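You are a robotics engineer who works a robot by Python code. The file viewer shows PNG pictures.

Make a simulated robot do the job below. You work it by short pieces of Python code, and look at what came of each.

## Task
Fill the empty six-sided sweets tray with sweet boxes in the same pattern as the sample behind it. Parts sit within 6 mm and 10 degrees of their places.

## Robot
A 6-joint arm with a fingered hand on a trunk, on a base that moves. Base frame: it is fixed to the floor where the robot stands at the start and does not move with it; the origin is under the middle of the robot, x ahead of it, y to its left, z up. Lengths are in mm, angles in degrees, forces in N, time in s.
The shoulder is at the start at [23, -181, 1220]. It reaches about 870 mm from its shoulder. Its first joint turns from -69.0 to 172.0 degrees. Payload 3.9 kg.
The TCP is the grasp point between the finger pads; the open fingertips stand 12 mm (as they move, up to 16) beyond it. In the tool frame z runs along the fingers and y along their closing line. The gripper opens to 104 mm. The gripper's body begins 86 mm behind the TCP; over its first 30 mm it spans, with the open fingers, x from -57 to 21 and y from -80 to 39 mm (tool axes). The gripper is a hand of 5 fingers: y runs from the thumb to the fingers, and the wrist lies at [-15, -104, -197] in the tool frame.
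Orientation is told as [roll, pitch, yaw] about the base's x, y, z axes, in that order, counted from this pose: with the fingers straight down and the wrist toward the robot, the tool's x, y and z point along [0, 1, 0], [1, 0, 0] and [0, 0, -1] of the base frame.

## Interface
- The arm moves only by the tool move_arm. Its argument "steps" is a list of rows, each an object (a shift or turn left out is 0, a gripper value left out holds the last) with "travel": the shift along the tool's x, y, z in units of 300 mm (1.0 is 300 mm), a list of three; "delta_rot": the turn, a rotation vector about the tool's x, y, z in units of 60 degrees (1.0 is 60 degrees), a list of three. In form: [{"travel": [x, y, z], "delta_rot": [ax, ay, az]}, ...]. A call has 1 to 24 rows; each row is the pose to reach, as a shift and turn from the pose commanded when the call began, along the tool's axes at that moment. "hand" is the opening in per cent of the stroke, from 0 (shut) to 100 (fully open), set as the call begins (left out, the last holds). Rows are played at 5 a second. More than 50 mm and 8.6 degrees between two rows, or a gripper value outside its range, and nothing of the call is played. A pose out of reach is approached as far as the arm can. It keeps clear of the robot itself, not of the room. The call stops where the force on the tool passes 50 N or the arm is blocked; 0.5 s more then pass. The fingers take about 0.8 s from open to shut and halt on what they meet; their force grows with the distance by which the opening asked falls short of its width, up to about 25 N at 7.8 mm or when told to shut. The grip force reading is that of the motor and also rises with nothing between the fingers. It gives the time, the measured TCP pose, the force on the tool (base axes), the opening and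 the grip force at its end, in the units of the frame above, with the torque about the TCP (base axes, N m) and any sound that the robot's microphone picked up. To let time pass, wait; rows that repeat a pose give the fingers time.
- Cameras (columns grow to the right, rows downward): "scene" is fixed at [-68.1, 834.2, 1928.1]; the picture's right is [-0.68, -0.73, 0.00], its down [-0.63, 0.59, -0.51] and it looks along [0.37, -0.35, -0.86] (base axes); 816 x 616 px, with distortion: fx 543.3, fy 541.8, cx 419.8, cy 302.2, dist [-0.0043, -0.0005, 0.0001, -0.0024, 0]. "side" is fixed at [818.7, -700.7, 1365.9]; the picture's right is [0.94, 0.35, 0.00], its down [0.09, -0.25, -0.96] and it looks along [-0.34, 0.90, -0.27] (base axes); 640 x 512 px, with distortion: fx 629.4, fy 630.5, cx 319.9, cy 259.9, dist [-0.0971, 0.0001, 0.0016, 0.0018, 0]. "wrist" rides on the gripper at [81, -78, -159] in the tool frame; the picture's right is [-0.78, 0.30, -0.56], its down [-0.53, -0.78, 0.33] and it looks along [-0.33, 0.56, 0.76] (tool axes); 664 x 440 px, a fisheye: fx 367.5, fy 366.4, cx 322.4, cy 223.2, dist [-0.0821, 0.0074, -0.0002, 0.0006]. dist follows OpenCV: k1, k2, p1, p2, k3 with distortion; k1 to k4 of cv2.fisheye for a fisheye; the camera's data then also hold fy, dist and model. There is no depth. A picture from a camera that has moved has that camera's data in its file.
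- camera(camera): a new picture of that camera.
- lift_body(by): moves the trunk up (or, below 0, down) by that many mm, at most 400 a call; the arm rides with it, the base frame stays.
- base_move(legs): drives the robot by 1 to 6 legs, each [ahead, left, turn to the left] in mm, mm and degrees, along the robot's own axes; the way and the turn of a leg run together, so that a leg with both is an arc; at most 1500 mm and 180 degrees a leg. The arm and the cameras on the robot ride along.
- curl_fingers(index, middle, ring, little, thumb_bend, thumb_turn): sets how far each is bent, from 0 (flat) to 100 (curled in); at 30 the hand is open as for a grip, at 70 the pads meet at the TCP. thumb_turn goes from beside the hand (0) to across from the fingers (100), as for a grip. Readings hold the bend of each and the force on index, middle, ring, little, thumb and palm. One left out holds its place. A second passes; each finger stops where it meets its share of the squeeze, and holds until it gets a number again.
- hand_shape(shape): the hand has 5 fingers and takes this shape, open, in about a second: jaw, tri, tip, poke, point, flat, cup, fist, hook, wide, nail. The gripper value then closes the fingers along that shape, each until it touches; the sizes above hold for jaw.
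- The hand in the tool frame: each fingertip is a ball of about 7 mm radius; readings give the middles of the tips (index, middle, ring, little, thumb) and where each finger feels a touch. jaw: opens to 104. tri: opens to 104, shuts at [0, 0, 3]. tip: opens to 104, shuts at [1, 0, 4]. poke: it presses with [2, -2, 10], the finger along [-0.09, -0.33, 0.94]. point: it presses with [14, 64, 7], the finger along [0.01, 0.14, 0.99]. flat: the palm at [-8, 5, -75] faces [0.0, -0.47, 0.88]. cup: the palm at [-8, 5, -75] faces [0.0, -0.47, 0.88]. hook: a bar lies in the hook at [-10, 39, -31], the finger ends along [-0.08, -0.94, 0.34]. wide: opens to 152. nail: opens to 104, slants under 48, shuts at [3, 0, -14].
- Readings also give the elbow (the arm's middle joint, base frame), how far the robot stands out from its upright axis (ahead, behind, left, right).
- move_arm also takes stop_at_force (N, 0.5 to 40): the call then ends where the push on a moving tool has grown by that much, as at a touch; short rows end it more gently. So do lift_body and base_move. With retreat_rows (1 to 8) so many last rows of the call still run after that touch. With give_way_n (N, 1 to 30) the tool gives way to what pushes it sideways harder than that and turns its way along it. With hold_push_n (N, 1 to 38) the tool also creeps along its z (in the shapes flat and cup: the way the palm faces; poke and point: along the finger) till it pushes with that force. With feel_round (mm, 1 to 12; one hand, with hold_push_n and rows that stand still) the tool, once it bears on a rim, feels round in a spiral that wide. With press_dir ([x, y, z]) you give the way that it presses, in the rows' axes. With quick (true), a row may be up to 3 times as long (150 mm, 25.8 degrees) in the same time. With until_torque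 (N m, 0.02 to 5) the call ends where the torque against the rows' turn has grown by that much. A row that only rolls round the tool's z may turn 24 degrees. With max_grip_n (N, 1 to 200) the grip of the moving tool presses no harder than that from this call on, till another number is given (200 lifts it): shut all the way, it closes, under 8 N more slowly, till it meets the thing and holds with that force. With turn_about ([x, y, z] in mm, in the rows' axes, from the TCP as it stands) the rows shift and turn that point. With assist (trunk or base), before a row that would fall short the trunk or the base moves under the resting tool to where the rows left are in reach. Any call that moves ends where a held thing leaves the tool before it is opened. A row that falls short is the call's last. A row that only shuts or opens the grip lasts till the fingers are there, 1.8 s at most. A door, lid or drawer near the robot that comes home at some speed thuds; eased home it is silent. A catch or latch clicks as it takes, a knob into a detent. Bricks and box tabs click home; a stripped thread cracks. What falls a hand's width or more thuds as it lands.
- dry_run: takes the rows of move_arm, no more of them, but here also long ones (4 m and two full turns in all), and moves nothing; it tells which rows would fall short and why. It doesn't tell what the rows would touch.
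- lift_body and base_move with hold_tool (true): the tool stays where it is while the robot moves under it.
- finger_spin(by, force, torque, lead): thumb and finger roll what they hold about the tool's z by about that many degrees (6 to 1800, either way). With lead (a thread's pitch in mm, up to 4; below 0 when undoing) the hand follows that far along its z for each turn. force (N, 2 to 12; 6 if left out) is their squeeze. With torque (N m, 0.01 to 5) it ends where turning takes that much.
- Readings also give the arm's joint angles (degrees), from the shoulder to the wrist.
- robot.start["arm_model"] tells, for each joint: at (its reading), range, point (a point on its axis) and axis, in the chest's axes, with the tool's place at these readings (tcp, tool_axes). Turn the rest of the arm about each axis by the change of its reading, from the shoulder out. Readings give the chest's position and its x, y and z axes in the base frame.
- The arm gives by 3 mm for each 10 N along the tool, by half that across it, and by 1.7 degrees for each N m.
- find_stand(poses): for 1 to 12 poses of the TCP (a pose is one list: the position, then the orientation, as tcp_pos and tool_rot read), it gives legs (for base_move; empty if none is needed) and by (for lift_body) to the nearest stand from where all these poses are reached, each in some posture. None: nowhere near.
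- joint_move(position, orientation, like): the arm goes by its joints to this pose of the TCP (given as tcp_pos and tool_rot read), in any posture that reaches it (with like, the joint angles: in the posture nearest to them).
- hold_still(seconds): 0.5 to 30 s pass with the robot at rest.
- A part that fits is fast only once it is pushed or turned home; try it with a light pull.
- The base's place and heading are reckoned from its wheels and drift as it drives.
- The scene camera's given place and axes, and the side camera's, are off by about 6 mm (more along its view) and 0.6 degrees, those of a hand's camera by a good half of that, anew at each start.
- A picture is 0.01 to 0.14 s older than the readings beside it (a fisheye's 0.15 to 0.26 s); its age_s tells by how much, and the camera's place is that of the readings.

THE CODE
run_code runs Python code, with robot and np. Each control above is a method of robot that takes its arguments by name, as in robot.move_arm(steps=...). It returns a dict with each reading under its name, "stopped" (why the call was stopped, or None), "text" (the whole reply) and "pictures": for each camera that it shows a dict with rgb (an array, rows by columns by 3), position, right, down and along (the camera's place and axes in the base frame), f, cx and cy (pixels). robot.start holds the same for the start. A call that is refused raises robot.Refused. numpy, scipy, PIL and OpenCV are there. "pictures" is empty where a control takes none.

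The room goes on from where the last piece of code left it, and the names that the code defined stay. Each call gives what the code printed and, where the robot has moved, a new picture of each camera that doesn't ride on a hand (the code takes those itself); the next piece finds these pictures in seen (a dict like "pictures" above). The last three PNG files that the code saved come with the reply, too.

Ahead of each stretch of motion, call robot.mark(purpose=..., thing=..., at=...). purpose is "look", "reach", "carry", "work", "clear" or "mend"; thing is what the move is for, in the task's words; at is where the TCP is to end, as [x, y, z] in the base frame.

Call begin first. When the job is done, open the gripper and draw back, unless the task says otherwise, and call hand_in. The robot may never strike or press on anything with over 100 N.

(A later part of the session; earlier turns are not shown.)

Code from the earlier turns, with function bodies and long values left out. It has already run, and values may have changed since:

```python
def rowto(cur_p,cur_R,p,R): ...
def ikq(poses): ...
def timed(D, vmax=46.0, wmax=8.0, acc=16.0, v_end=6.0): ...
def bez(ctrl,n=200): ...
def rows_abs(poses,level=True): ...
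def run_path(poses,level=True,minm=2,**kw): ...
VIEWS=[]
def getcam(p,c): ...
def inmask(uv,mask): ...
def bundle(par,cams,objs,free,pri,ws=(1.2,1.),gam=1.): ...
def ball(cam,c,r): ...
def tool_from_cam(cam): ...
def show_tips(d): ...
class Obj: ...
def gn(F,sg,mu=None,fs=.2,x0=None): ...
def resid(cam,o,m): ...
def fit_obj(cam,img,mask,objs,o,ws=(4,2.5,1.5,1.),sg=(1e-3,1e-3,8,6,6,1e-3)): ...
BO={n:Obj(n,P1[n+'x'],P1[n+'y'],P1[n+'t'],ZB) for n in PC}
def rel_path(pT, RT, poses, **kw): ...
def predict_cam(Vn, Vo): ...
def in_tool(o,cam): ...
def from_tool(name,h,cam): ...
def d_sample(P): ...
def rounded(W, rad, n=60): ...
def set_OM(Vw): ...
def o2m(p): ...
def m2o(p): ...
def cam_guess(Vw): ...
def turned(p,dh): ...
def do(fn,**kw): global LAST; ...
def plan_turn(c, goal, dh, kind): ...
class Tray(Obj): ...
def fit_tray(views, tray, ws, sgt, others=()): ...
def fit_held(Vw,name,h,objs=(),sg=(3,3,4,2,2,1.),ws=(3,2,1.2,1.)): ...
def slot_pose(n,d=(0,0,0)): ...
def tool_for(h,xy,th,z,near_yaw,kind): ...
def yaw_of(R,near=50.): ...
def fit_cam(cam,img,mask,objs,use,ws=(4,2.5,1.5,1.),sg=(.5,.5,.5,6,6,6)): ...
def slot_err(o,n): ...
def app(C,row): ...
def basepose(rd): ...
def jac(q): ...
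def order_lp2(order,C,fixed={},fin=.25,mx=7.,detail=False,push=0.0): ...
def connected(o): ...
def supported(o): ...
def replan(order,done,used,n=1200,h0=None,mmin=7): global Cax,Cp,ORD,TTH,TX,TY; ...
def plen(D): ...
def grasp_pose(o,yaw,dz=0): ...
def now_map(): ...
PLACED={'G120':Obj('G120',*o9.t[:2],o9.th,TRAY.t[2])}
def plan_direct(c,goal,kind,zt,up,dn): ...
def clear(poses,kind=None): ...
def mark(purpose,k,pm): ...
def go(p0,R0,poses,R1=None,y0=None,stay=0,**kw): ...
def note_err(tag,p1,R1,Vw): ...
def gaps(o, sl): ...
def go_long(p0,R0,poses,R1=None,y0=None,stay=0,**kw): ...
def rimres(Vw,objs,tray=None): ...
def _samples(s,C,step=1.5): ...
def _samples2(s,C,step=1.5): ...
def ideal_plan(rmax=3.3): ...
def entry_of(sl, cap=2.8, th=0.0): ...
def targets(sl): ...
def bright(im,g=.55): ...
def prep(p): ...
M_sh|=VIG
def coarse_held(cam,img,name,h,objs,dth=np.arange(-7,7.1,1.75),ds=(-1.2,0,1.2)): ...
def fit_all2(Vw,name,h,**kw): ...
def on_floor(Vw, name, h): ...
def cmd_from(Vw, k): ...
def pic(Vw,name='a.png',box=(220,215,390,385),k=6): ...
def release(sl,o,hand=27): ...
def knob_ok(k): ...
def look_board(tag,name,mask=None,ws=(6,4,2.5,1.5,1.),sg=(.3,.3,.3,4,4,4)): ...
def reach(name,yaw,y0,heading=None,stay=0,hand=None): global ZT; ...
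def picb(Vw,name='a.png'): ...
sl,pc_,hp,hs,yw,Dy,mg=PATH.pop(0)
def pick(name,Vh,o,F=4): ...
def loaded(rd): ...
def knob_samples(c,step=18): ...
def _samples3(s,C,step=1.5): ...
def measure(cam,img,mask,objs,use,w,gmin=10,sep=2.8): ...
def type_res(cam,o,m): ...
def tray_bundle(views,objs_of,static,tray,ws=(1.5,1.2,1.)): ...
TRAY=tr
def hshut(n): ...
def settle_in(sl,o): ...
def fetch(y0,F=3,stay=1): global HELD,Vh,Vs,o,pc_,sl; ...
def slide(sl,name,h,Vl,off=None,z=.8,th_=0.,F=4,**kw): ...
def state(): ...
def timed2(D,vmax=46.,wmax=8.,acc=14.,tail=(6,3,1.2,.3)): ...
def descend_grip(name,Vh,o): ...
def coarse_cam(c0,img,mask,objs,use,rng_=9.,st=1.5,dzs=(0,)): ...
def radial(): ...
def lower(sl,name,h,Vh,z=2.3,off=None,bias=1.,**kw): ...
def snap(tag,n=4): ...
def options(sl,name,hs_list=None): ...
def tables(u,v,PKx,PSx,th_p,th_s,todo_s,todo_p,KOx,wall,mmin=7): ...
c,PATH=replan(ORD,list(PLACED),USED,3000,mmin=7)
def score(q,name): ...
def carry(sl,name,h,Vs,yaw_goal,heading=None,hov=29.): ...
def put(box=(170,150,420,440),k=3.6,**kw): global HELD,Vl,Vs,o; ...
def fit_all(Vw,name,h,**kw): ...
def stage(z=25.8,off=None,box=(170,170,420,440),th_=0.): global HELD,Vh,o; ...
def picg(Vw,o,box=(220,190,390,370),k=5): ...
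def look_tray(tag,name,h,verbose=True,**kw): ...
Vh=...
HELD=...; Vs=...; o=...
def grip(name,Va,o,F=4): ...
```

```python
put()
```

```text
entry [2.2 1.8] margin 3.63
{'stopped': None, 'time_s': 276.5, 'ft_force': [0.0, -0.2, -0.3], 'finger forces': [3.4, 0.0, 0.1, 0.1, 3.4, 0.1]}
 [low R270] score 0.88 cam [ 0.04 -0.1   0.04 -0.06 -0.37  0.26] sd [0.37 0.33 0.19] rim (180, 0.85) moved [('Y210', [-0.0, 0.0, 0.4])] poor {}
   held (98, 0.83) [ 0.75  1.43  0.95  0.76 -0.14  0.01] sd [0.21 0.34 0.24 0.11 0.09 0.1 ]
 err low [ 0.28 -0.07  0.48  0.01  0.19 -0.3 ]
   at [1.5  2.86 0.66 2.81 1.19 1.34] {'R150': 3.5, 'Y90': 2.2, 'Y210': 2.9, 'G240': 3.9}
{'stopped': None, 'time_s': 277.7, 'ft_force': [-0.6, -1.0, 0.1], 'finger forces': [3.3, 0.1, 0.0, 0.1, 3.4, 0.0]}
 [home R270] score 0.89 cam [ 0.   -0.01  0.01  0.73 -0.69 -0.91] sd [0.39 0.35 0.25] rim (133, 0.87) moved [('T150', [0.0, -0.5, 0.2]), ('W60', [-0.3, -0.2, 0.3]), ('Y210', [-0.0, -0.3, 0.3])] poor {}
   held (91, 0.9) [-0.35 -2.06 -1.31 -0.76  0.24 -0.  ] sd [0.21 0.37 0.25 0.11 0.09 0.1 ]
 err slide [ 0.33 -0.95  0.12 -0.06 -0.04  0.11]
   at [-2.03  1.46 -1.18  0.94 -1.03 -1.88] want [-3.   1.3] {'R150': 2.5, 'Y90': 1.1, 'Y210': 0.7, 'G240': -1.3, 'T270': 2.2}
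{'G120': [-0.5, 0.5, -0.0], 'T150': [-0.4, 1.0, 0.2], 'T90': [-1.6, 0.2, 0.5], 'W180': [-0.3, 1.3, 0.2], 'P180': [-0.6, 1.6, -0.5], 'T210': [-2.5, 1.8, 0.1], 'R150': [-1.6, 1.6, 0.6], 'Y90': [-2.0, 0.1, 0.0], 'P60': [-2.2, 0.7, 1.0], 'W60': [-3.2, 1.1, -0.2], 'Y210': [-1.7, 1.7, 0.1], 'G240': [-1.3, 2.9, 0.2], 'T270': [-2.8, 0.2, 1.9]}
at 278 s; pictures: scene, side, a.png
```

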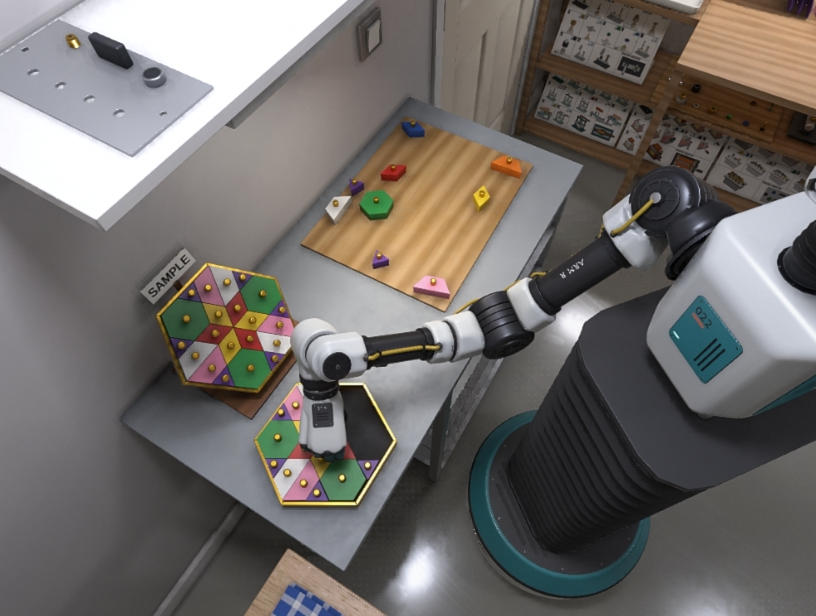

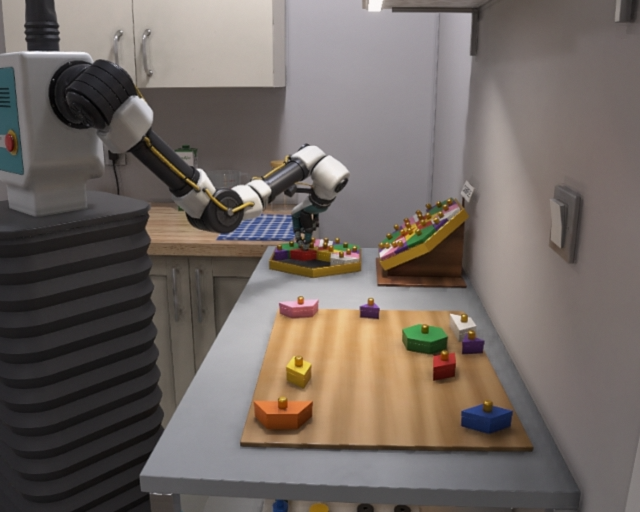

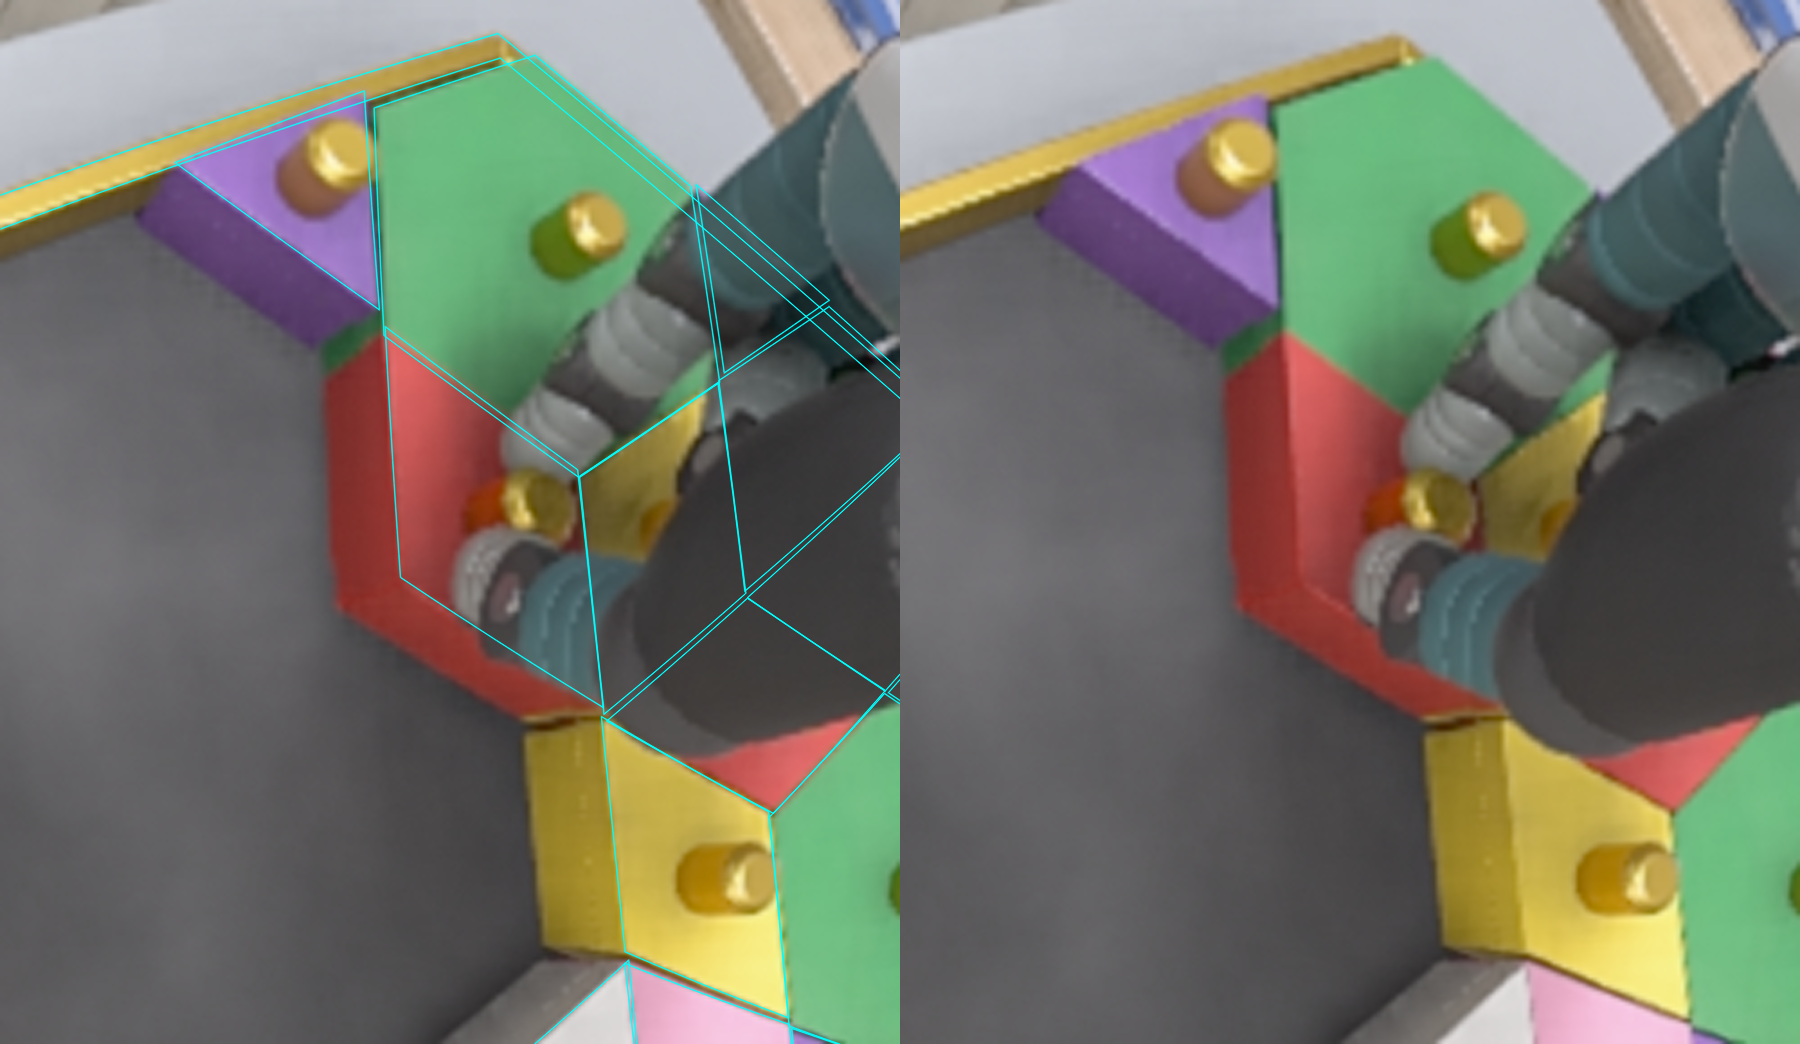

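```python
settle_in(sl,o);print(PATH[0]);fetch(Vs['yaw'])
```

```text
('W300', 'W1', np.float64(68.0), np.float64(76.0), np.float64(-15.0), np.float64(116.0), np.float64(14.0))
== W300 W1 68.0 76.0 -15.0 116.0
{'stopped': None, 'time_s': 286.3, 'robot x, y, heading': [-124.5, 281.3, 68.4], 'joint angles': [25.8, 46.9, 0.0, 57.3, 7.9, -74.1, 64.0]}
 [hover W1] cam [ 0.15 -0.09  0.25 -1.94 -2.39  1.46] [0.33 0.36 0.28] 0.87 1 box 137 0.87 [-0.13  0.   -0.01]
 err hover [ 4.16  4.58 -0.75 -0.62  0.22  0.14]
{'stopped': None, 'time_s': 287.6, 'ft_force': [-0.3, 0.5, -0.1]}
 [at W1] cam [ 0.03 -0.5   0.25 -3.07 -0.49 -1.77] [0.35 0.36 0.26] 0.86 1 box 108 0.75 [0.09 0.02 0.08]
 err down [ 0.19  0.54  0.87 -0.42 -0.27  0.11]
 rest (tool axes) [-0.48 -0.06  1.17] 
None 289.1 10.3 [3.3, 0.0, 0.0, 0.0, 3.1, 0.0] [[1.2, 7.3, 4.5], None, None, None, [0.0, -5.8, 3.6]] [0.2, 0.1, 0.0]
 [shut W1] cam [-0.23 -0.46  1.   -2.66  2.89  1.7 ] [0.36 0.37 0.26] 0.73 1 box 94 0.71 [0.35 0.21 0.05]
 err shut [-0.89 -1.2  -2.29 -0.29  0.15  0.73]
 in tool [ 1.63 -0.38 37.26] by reading 39.9
 targets {'final': array([-3.2, -1. ]), 'entry': array([-0.2,  1.5]), 'margin': np.float64(2.4)}
{'stopped': None, 'time_s': 296.0, 'finger forces': [3.4, 0.1, 0.1, 0.1, 3.2, 0.0], 'joint angles': [17.9, 3.6, 0.0, 108.2, 17.7, -90.8, -18.9]}
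  multi-start (0.8990275229357799, (4, 0))
 [hover W300] score 0.90 cam [ 0.22 -0.56 -0.42  2.36  4.99 -0.44] sd [0.48 0.42 0.26] rim (266, 0.93) moved [('T210', [0.0, 0.8, 0.8]), ('P60', [-0.4, 0.3, 0.5]), ('W60', [0.1, 0.5, -0.4]), ('T270', [0.4, 0.3, -0.2])] poor {'T210': (18, 0.56)}
   held (117, 0.88) [ 4.38  1.41  3.85 -0.7  -0.14 -0.01] sd [0.37 0.24 0.18 0.07 0.1  0.18]
 err hover [ 3.55  6.26  0.83  0.38  0.06 -0.6 ]
   at [-7.38  5.95  3.34 29.91  4.97  0.19] {'rim270': array([6.8, 9.1]), 'G240': -2.9, 'T270': 0.7, 'R270': -7.1}
at 296 s; pictures: scene, side, a.png
```

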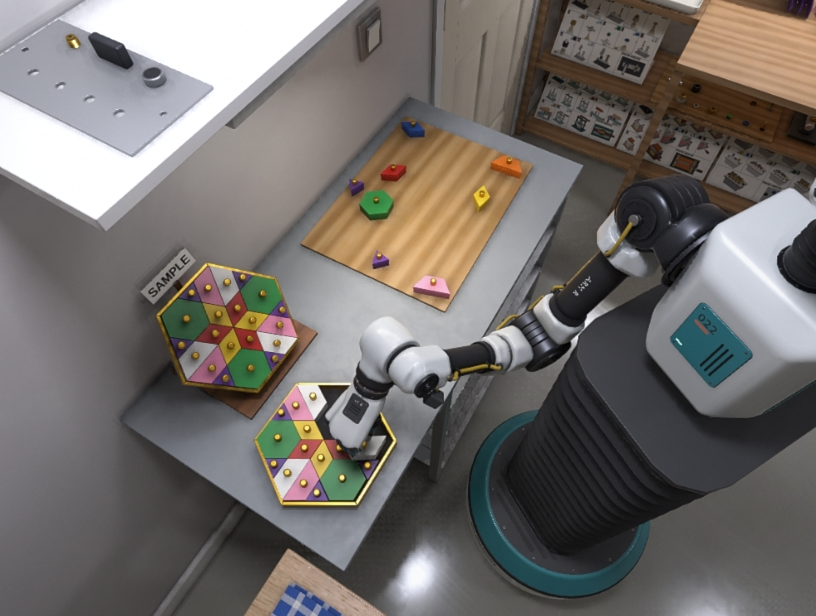

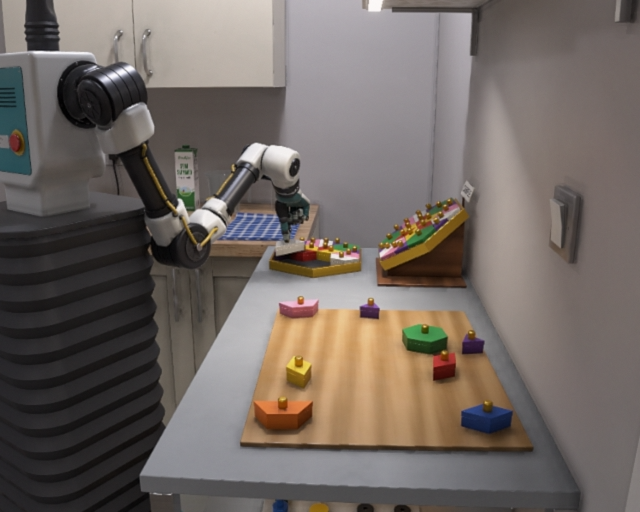

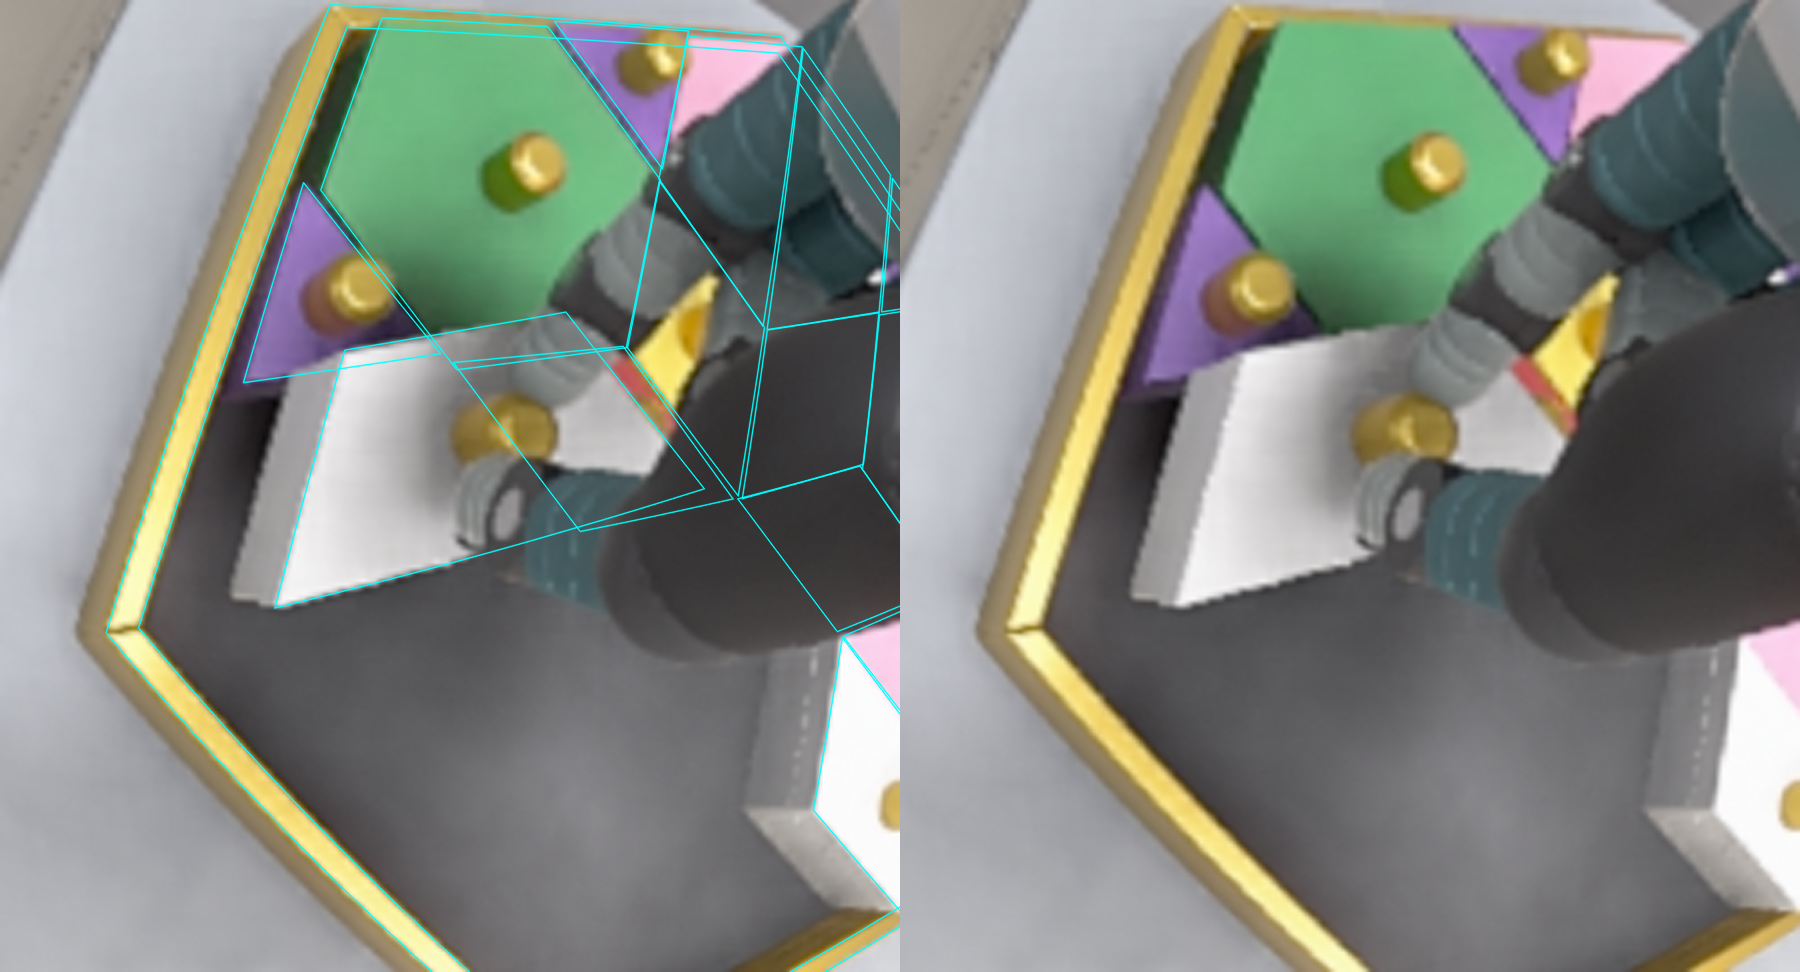

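```python
for V in [v for v in VIEWS if v['tag'] in('hover W1','at W1','shut W1')]:
    print(V['tag'],V['read']['tcp_pos'],tool_from_cam(V['cam'])[0].round(1),in_tool(V['box'],V['cam'])[0].round(2))
o2,inf=fit_obj(Vh['cam'],prep(Vh['pic']),M_sh,[TRAY]+list(PLACED.values()),o,ws=(2.5,2,1.2,1.),sg=(3,3,5,2,2,2.));print(inf);print(in_tool(o2,Vh['cam'])[0],HELD[0],slot_err(o2,sl))
picg(Vh,o2)
```

```text
hover W1 [692.1, 397.7, 977.0] [694.5 400.4 973.2] [-4.63 -3.69 57.71]
at W1 [688.7, 391.7, 958.1] [690.6 396.4 955.1] [-0.05 -1.2  39.57]
shut W1 [688.9, 391.6, 958.2] [689.7 395.2 952.8] [ 1.63 -0.38 37.26]
{'n': 116, 'inl': 0.88, 'med': 0.15, 'd': array([ 0.18,  0.08,  0.06,  0.02,  0.04, -0.1 ]), 'sd': array([0.42, 0.25, 0.22, 0.1 , 0.19, 0.41])}
[ 2.6418603   1.59825347 37.2869484 ] [ 2.65033064  1.49024857 37.19398334] [-7.49  5.97  3.41 29.82  5.17  0.22]
at 296 s; pictures: a.png
```

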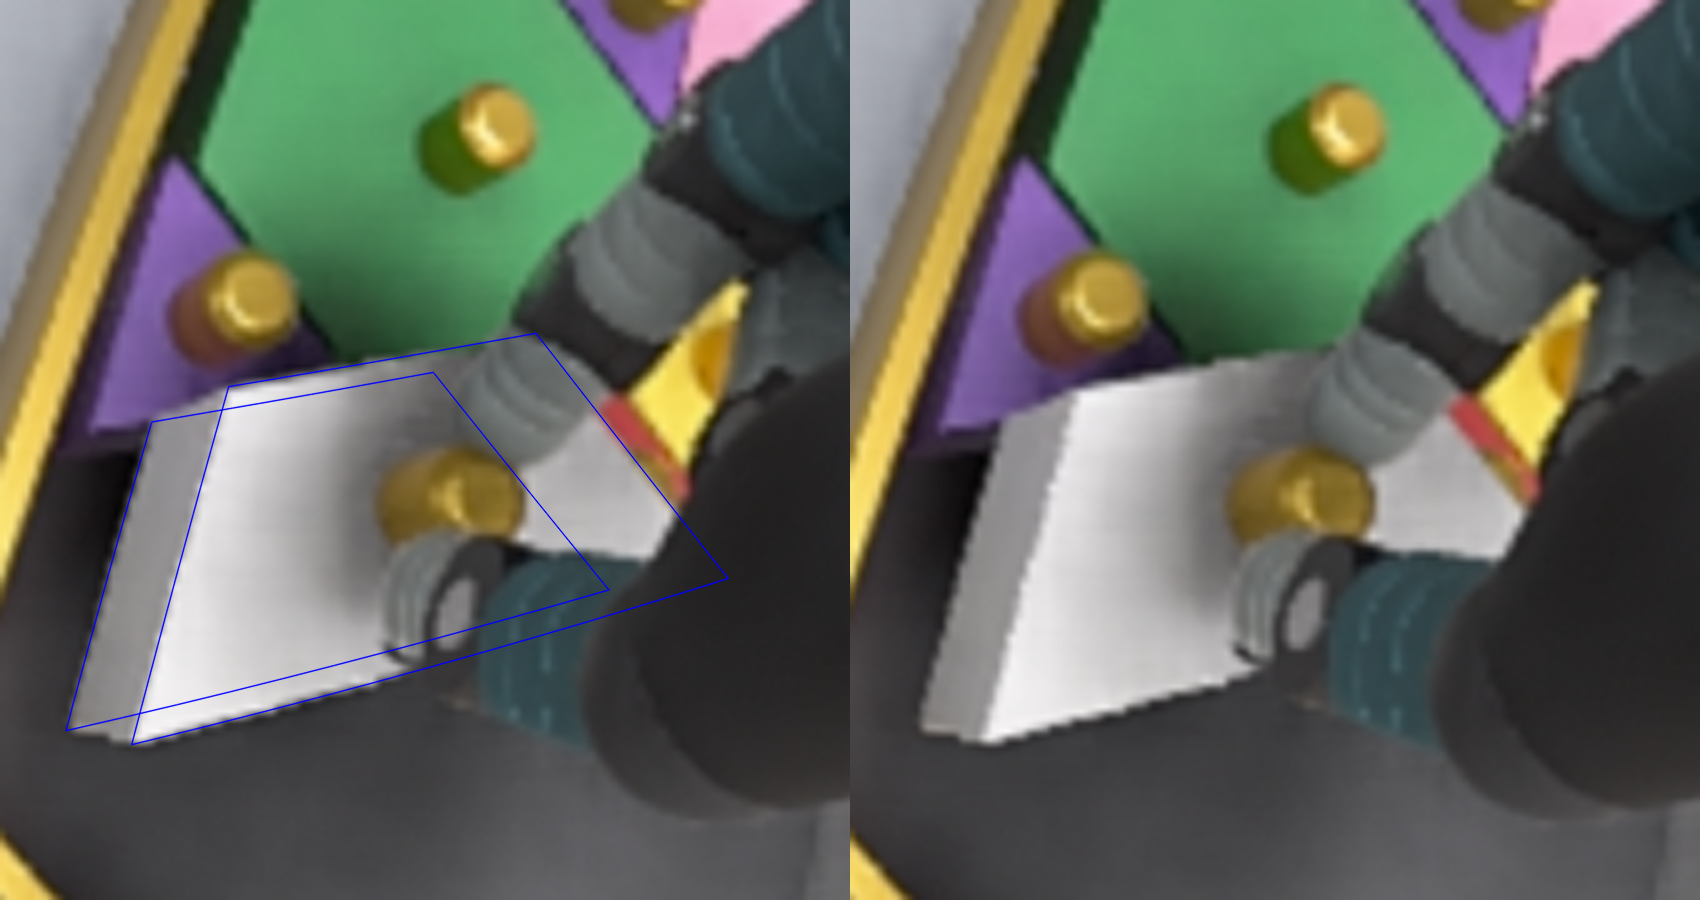

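```python
stage(z=21.,off=(.9,1.2))
```

```text
entry [0.9 1.2] margin 2.4
{'stopped': None, 'time_s': 297.4, 'ft_force': [0.3, -0.1, -0.3], 'finger forces': [3.0, 0.0, 0.1, 0.0, 2.8, 0.1]}
 [stage W300] score 0.92 cam [-0.11 -0.35 -0.06 -0.1  -0.56 -0.4 ] sd [0.42 0.34 0.17] rim (368, 0.94) moved [('W60', [0.1, 0.4, 0.0]), ('R270', [1.3, 0.4, -0.4])] poor {}
   held (113, 0.94) [ 1.51  0.3  -0.15 -0.08  0.17 -0.01] sd [0.43 0.22 0.19 0.06 0.07 0.1 ]
 err stage [ 1.93 -0.54  0.32 -0.41 -0.37  0.  ]
   at [ 1.49  3.08 -0.15 21.31  1.03 -0.38] {'rim270': array([4. , 4.1]), 'rim330': np.float64(1.7), 'G240': 3.7, 'R270': 3.2}
at 297 s; pictures: scene, side, a.png
```

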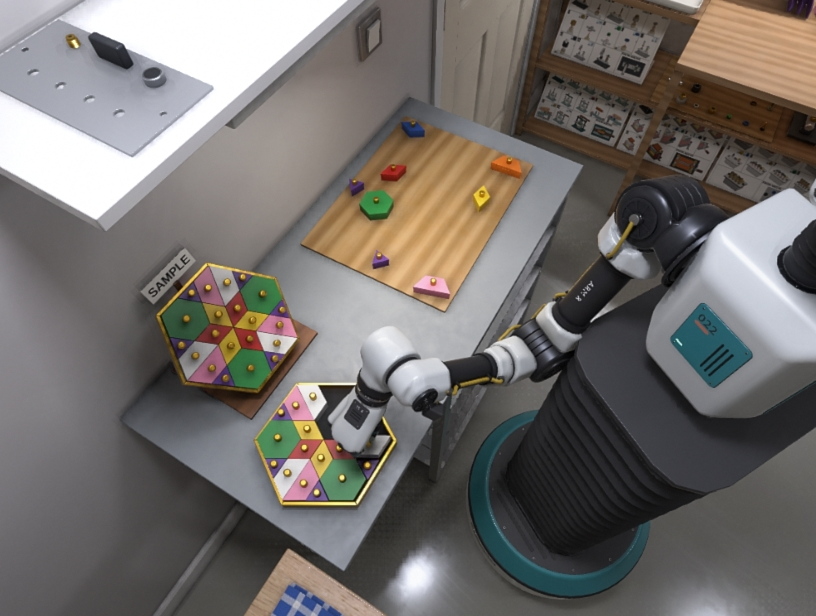

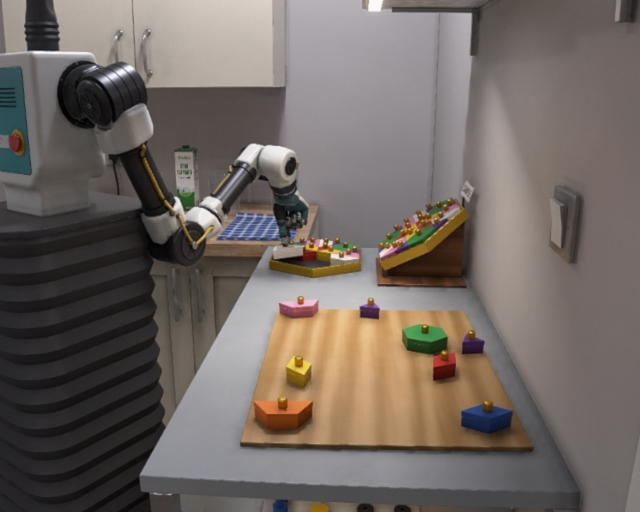

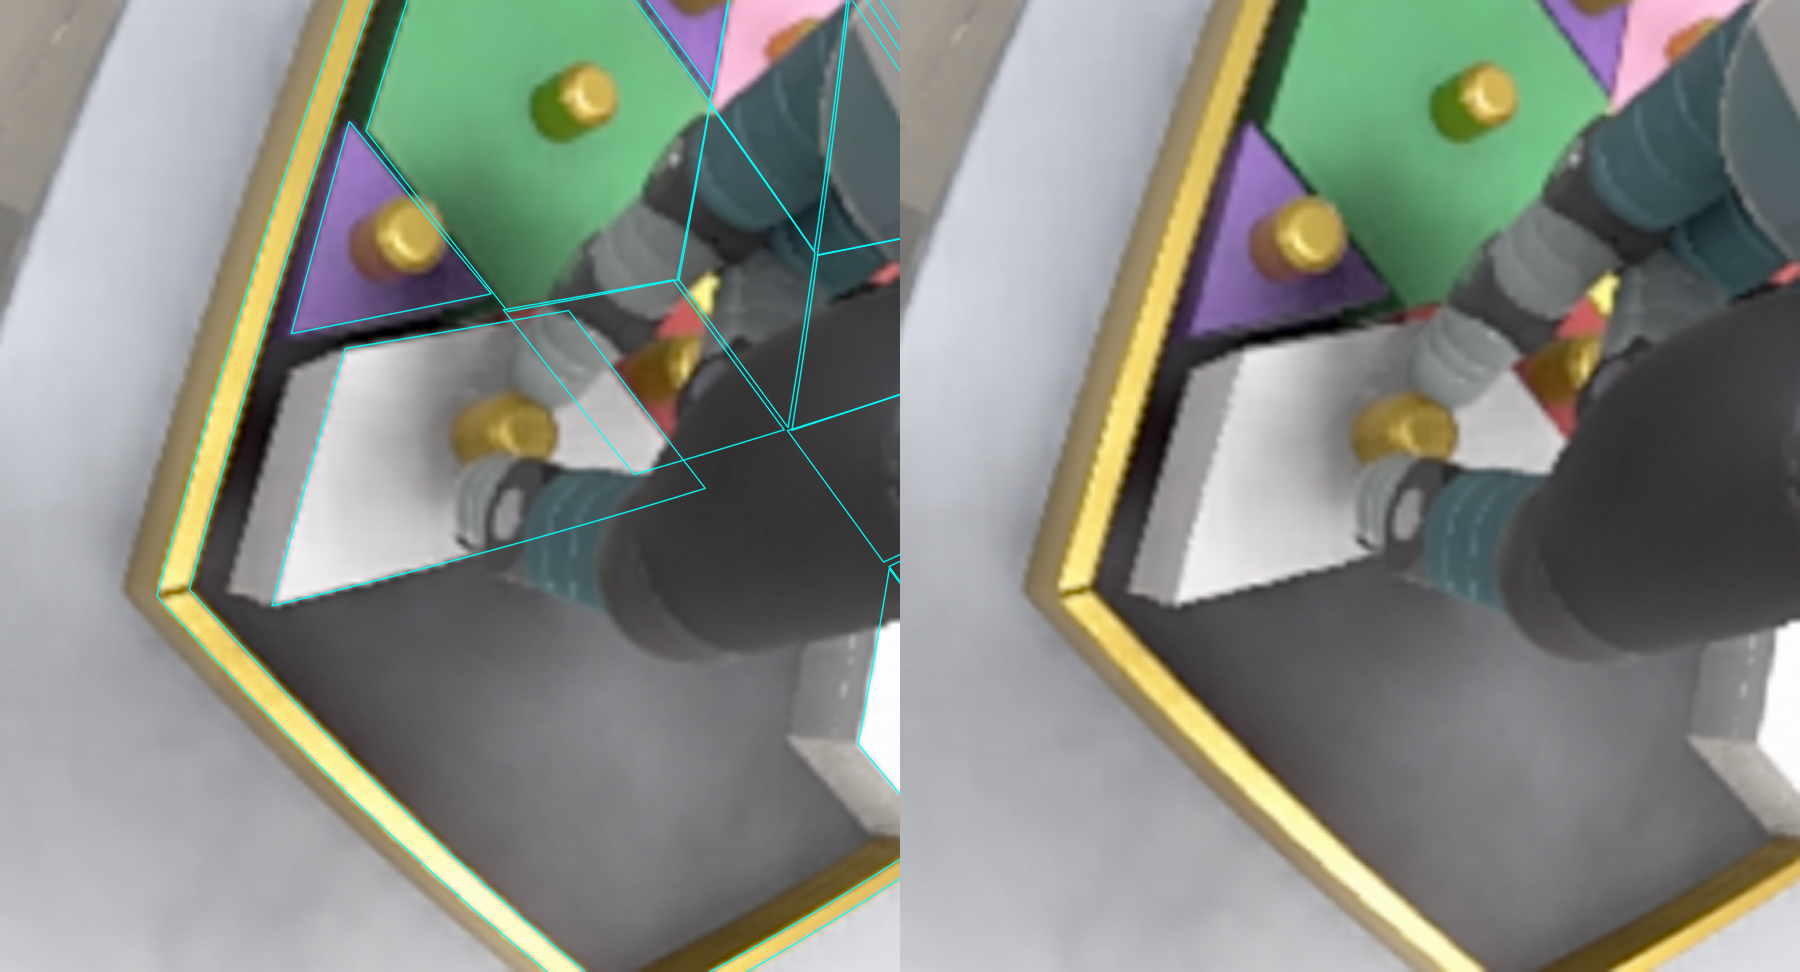

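```python
Vl,o,HELD=lower(sl,pc_,HELD,Vh,off=(-.6,1.9),bias=.5);Vs=Vl
if Vl['ok'] and (not Vl['stopped'] or slot_err(o,sl)[3]<3): Vs,o,HELD=slide(sl,pc_,HELD,Vl)
pic(Vs,box=(170,150,420,440),k=3.6);state()
```

```text
entry [-0.6  1.9] margin 2.33
{'stopped': None, 'time_s': 300.0, 'ft_force': [-0.3, 0.0, 2.5], 'finger forces': [3.5, 0.0, 0.0, 0.0, 3.5, 0.0]}
 [low W300] score 0.90 cam [-0.02 -0.38  0.22 -0.78 -0.83 -2.53] sd [0.38 0.31 0.17] rim (335, 0.94) moved [] poor {'T210': (18, 0.61)}
   held (84, 0.92) [-0.76  0.6  -1.72 -0.16  0.22 -0.02] sd [0.51 0.48 0.19 0.08 0.07 0.1 ]
 err low [-0.29  0.92  0.08  0.33  0.04 -0.1 ]
   at [-2.2   1.83 -1.83  2.35 -0.21  0.73] {'rim270': array([1.9, 3.2]), 'rim330': np.float64(4.8), 'G240': 0.7, 'T270': 0.9, 'R270': 0.1}
 on the floor: easing up
{'stopped': None, 'time_s': 301.0, 'ft_force': [1.3, 0.3, 1.5], 'finger forces': [3.6, 0.0, 0.0, 0.0, 3.5, 0.0]}
 [home W300] score 0.89 cam [-0.09 -0.43  0.07 -0.19 -0.25  0.31] sd [0.39 0.31 0.18] rim (328, 0.95) moved [] poor {'T210': (17, 0.53)}
   held (73, 0.92) [-0.7  -0.11 -1.33  0.4   0.21 -0.02] sd [0.93 1.05 0.25 0.13 0.17 0.1 ]
 err slide [ 1.69 -0.9  -1.6  -0.16 -0.28 -0.14]
   at [-1.45  0.92 -1.47  1.96 -0.94 -0.11] want [-3.2 -1. ] {'rim270': array([1.1, 2.1]), 'rim330': np.float64(3.7), 'G240': 1.9, 'T270': 1.0, 'R270': 1.2}
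{'G120': [-0.5, 0.5, -0.0], 'T150': [-0.4, 1.0, 0.2], 'T90': [-1.6, 0.2, 0.5], 'W180': [-0.3, 1.3, 0.2], 'P180': [-0.9, 1.4, 0.3], 'T210': [-3.0, 2.9, 0.1], 'R150': [-1.6, 1.6, 0.6], 'Y90': [-2.0, 0.1, 0.0], 'P60': [-2.5, 1.2, 0.6], 'W60': [-2.6, 1.9, 0.2], 'Y210': [-1.7, 1.7, 0.1], 'G240': [-1.1, 3.1, 0.7], 'T270': [-2.6, 0.4, 2.2], 'R270': [-1.8, 1.4, 0.2]}
at 301 s; pictures: scene, side, a.png
```

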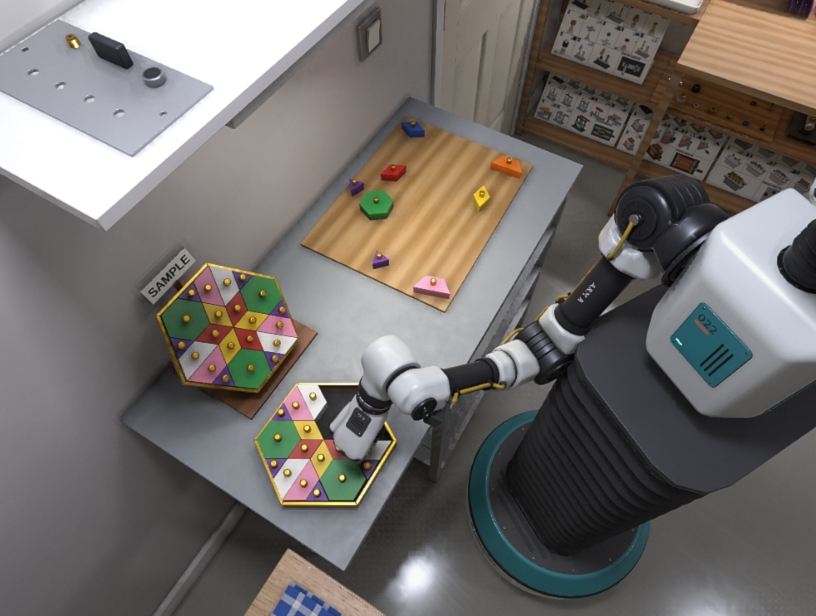

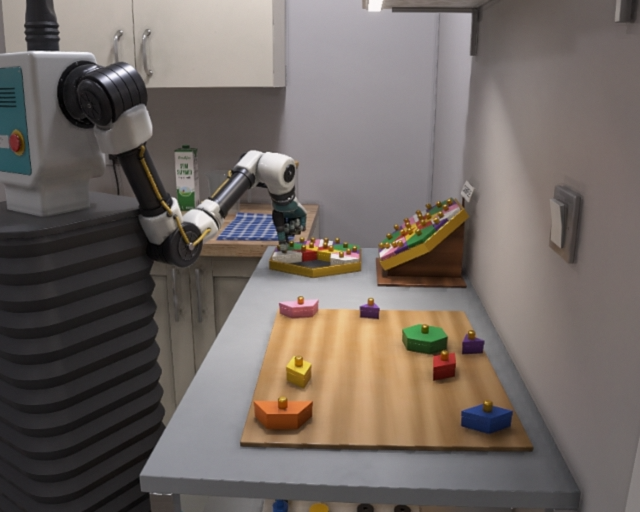

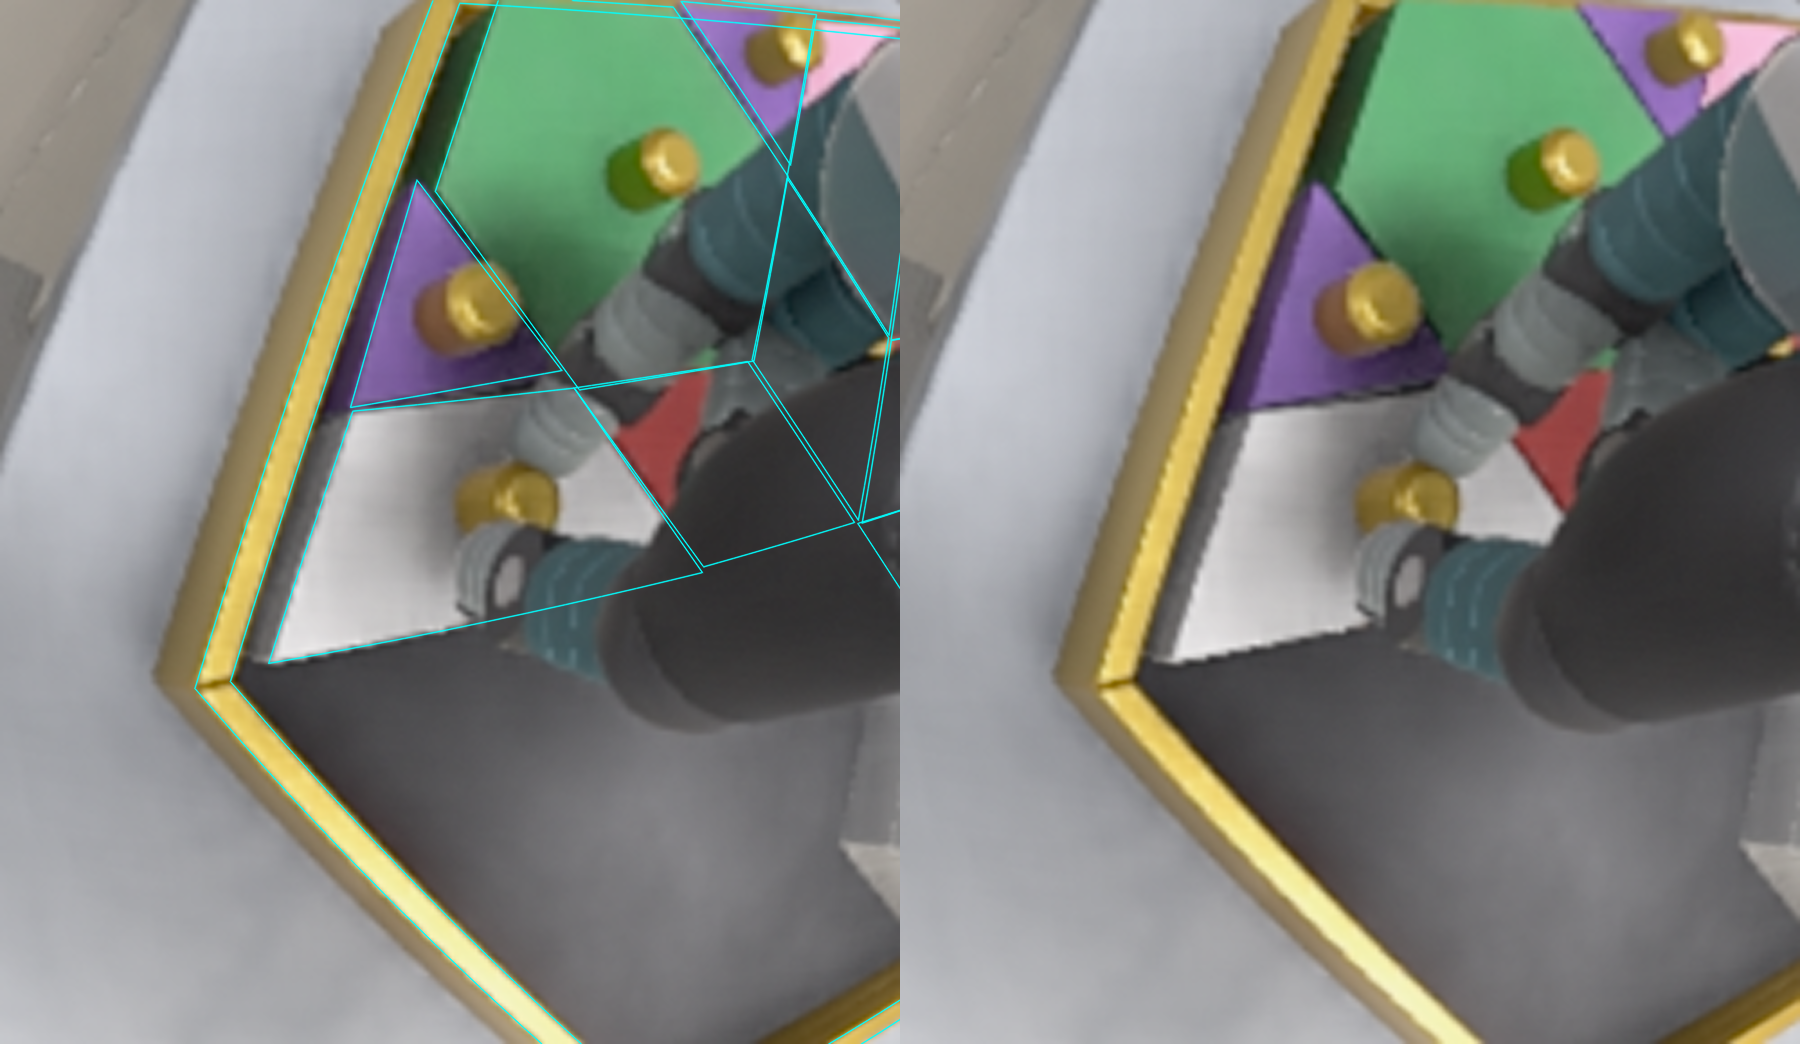

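```python
settle_in(sl,o);print(PATH[0]);fetch(Vs['yaw'])
```

```text
('P300', 'P3', np.float64(52.0), np.float64(64.0), np.float64(110.0), np.float64(12.0), np.float64(10.0))
== P300 P3 52.0 64.0 110.0 12.0
{'stopped': None, 'time_s': 307.8, 'robot x, y, heading': [-126.7, 279.0, 52.1], 'joint angles': [-5.7, 58.1, 0.0, 116.1, 80.4, -68.0, -38.0]}
 [hover P3] cam [-0.07 -0.15  0.13 -1.63  1.12 -0.69] [0.44 0.48 0.34] 0.87 1 box 169 0.77 [0.11 0.01 0.02]
 err hover [-0.02  0.38 -0.89  0.24 -0.09 -0.14]
{'stopped': None, 'time_s': 309.0, 'ft_force': [0.4, 0.0, 0.0]}
 [at P3] cam [ 0.09 -0.28 -0.04 -0.3  -1.19 -0.58] [0.37 0.42 0.33] 0.89 1 box 132 0.78 [-0.02  0.05 -0.02]
 err down [ 0.2  -0.59  0.44 -0.37 -0.16  0.43]
 rest (tool axes) [-0.04  0.59  0.74] 
None 310.6 5.7 [3.4, 0.0, 0.0, 0.0, 3.7, 0.0] [[0.5, 6.1, 4.0], None, None, None, [-1.2, -7.7, 4.2]] [0.8, -0.1, 0.0]
 [shut P3] cam [ 0.17 -0.2  -0.41  0.09 -1.59  0.08] [0.44 0.44 0.36] 0.71 1 box 127 0.64 [ 1.68 -0.2   0.54]
  with tilt 0.85 [-1.   -0.16  0.17 -0.16 -0.63  1.57]
 err shut [-0.56  0.52  0.93 -0.08  0.24 -0.48]
 in tool [ 0.1  -1.11 38.51] by reading 38.5
 targets {'final': array([-2.9, -1.5]), 'entry': array([-0.1,  5.3]), 'margin': np.float64(3.6)}
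{'stopped': None, 'time_s': 316.8, 'finger forces': [3.8, 0.0, 0.0, 0.1, 3.8, 0.0], 'joint angles': [26.5, -1.2, 0.0, 98.0, 29.9, -100.1, -44.5]}
 [hover P300] score 0.92 cam [-0.34  0.11  0.44 -2.03 -1.21 -0.14] sd [0.53 0.47 0.25] rim (223, 0.96) moved [('T90', [-0.2, 0.0, 0.5]), ('P60', [-0.0, -0.5, -0.1]), ('W60', [0.1, -0.3, 0.1]), ('G240', [0.1, -0.3, 0.3]), ('R270', [0.0, 0.2, 0.7]), ('W300', [1.7, -0.6, 1.2])] poor {'T270': (19, 0.63)}
   held (132, 0.91) [-2.06 -1.76 -4.68 -0.61 -0.56 -0.08] sd [0.2  0.35 0.18 0.08 0.11 0.18]
 err hover [-1.51 -1.38  1.41  0.06  0.04  0.72]
   at [ 2.14  3.11 -3.96 30.36 -2.45 -0.97] {'rim270': np.float64(4.3), 'rim330': array([0.9, 3.6]), 'W300': 3.3}
at 317 s; pictures: scene, side, a.png
```

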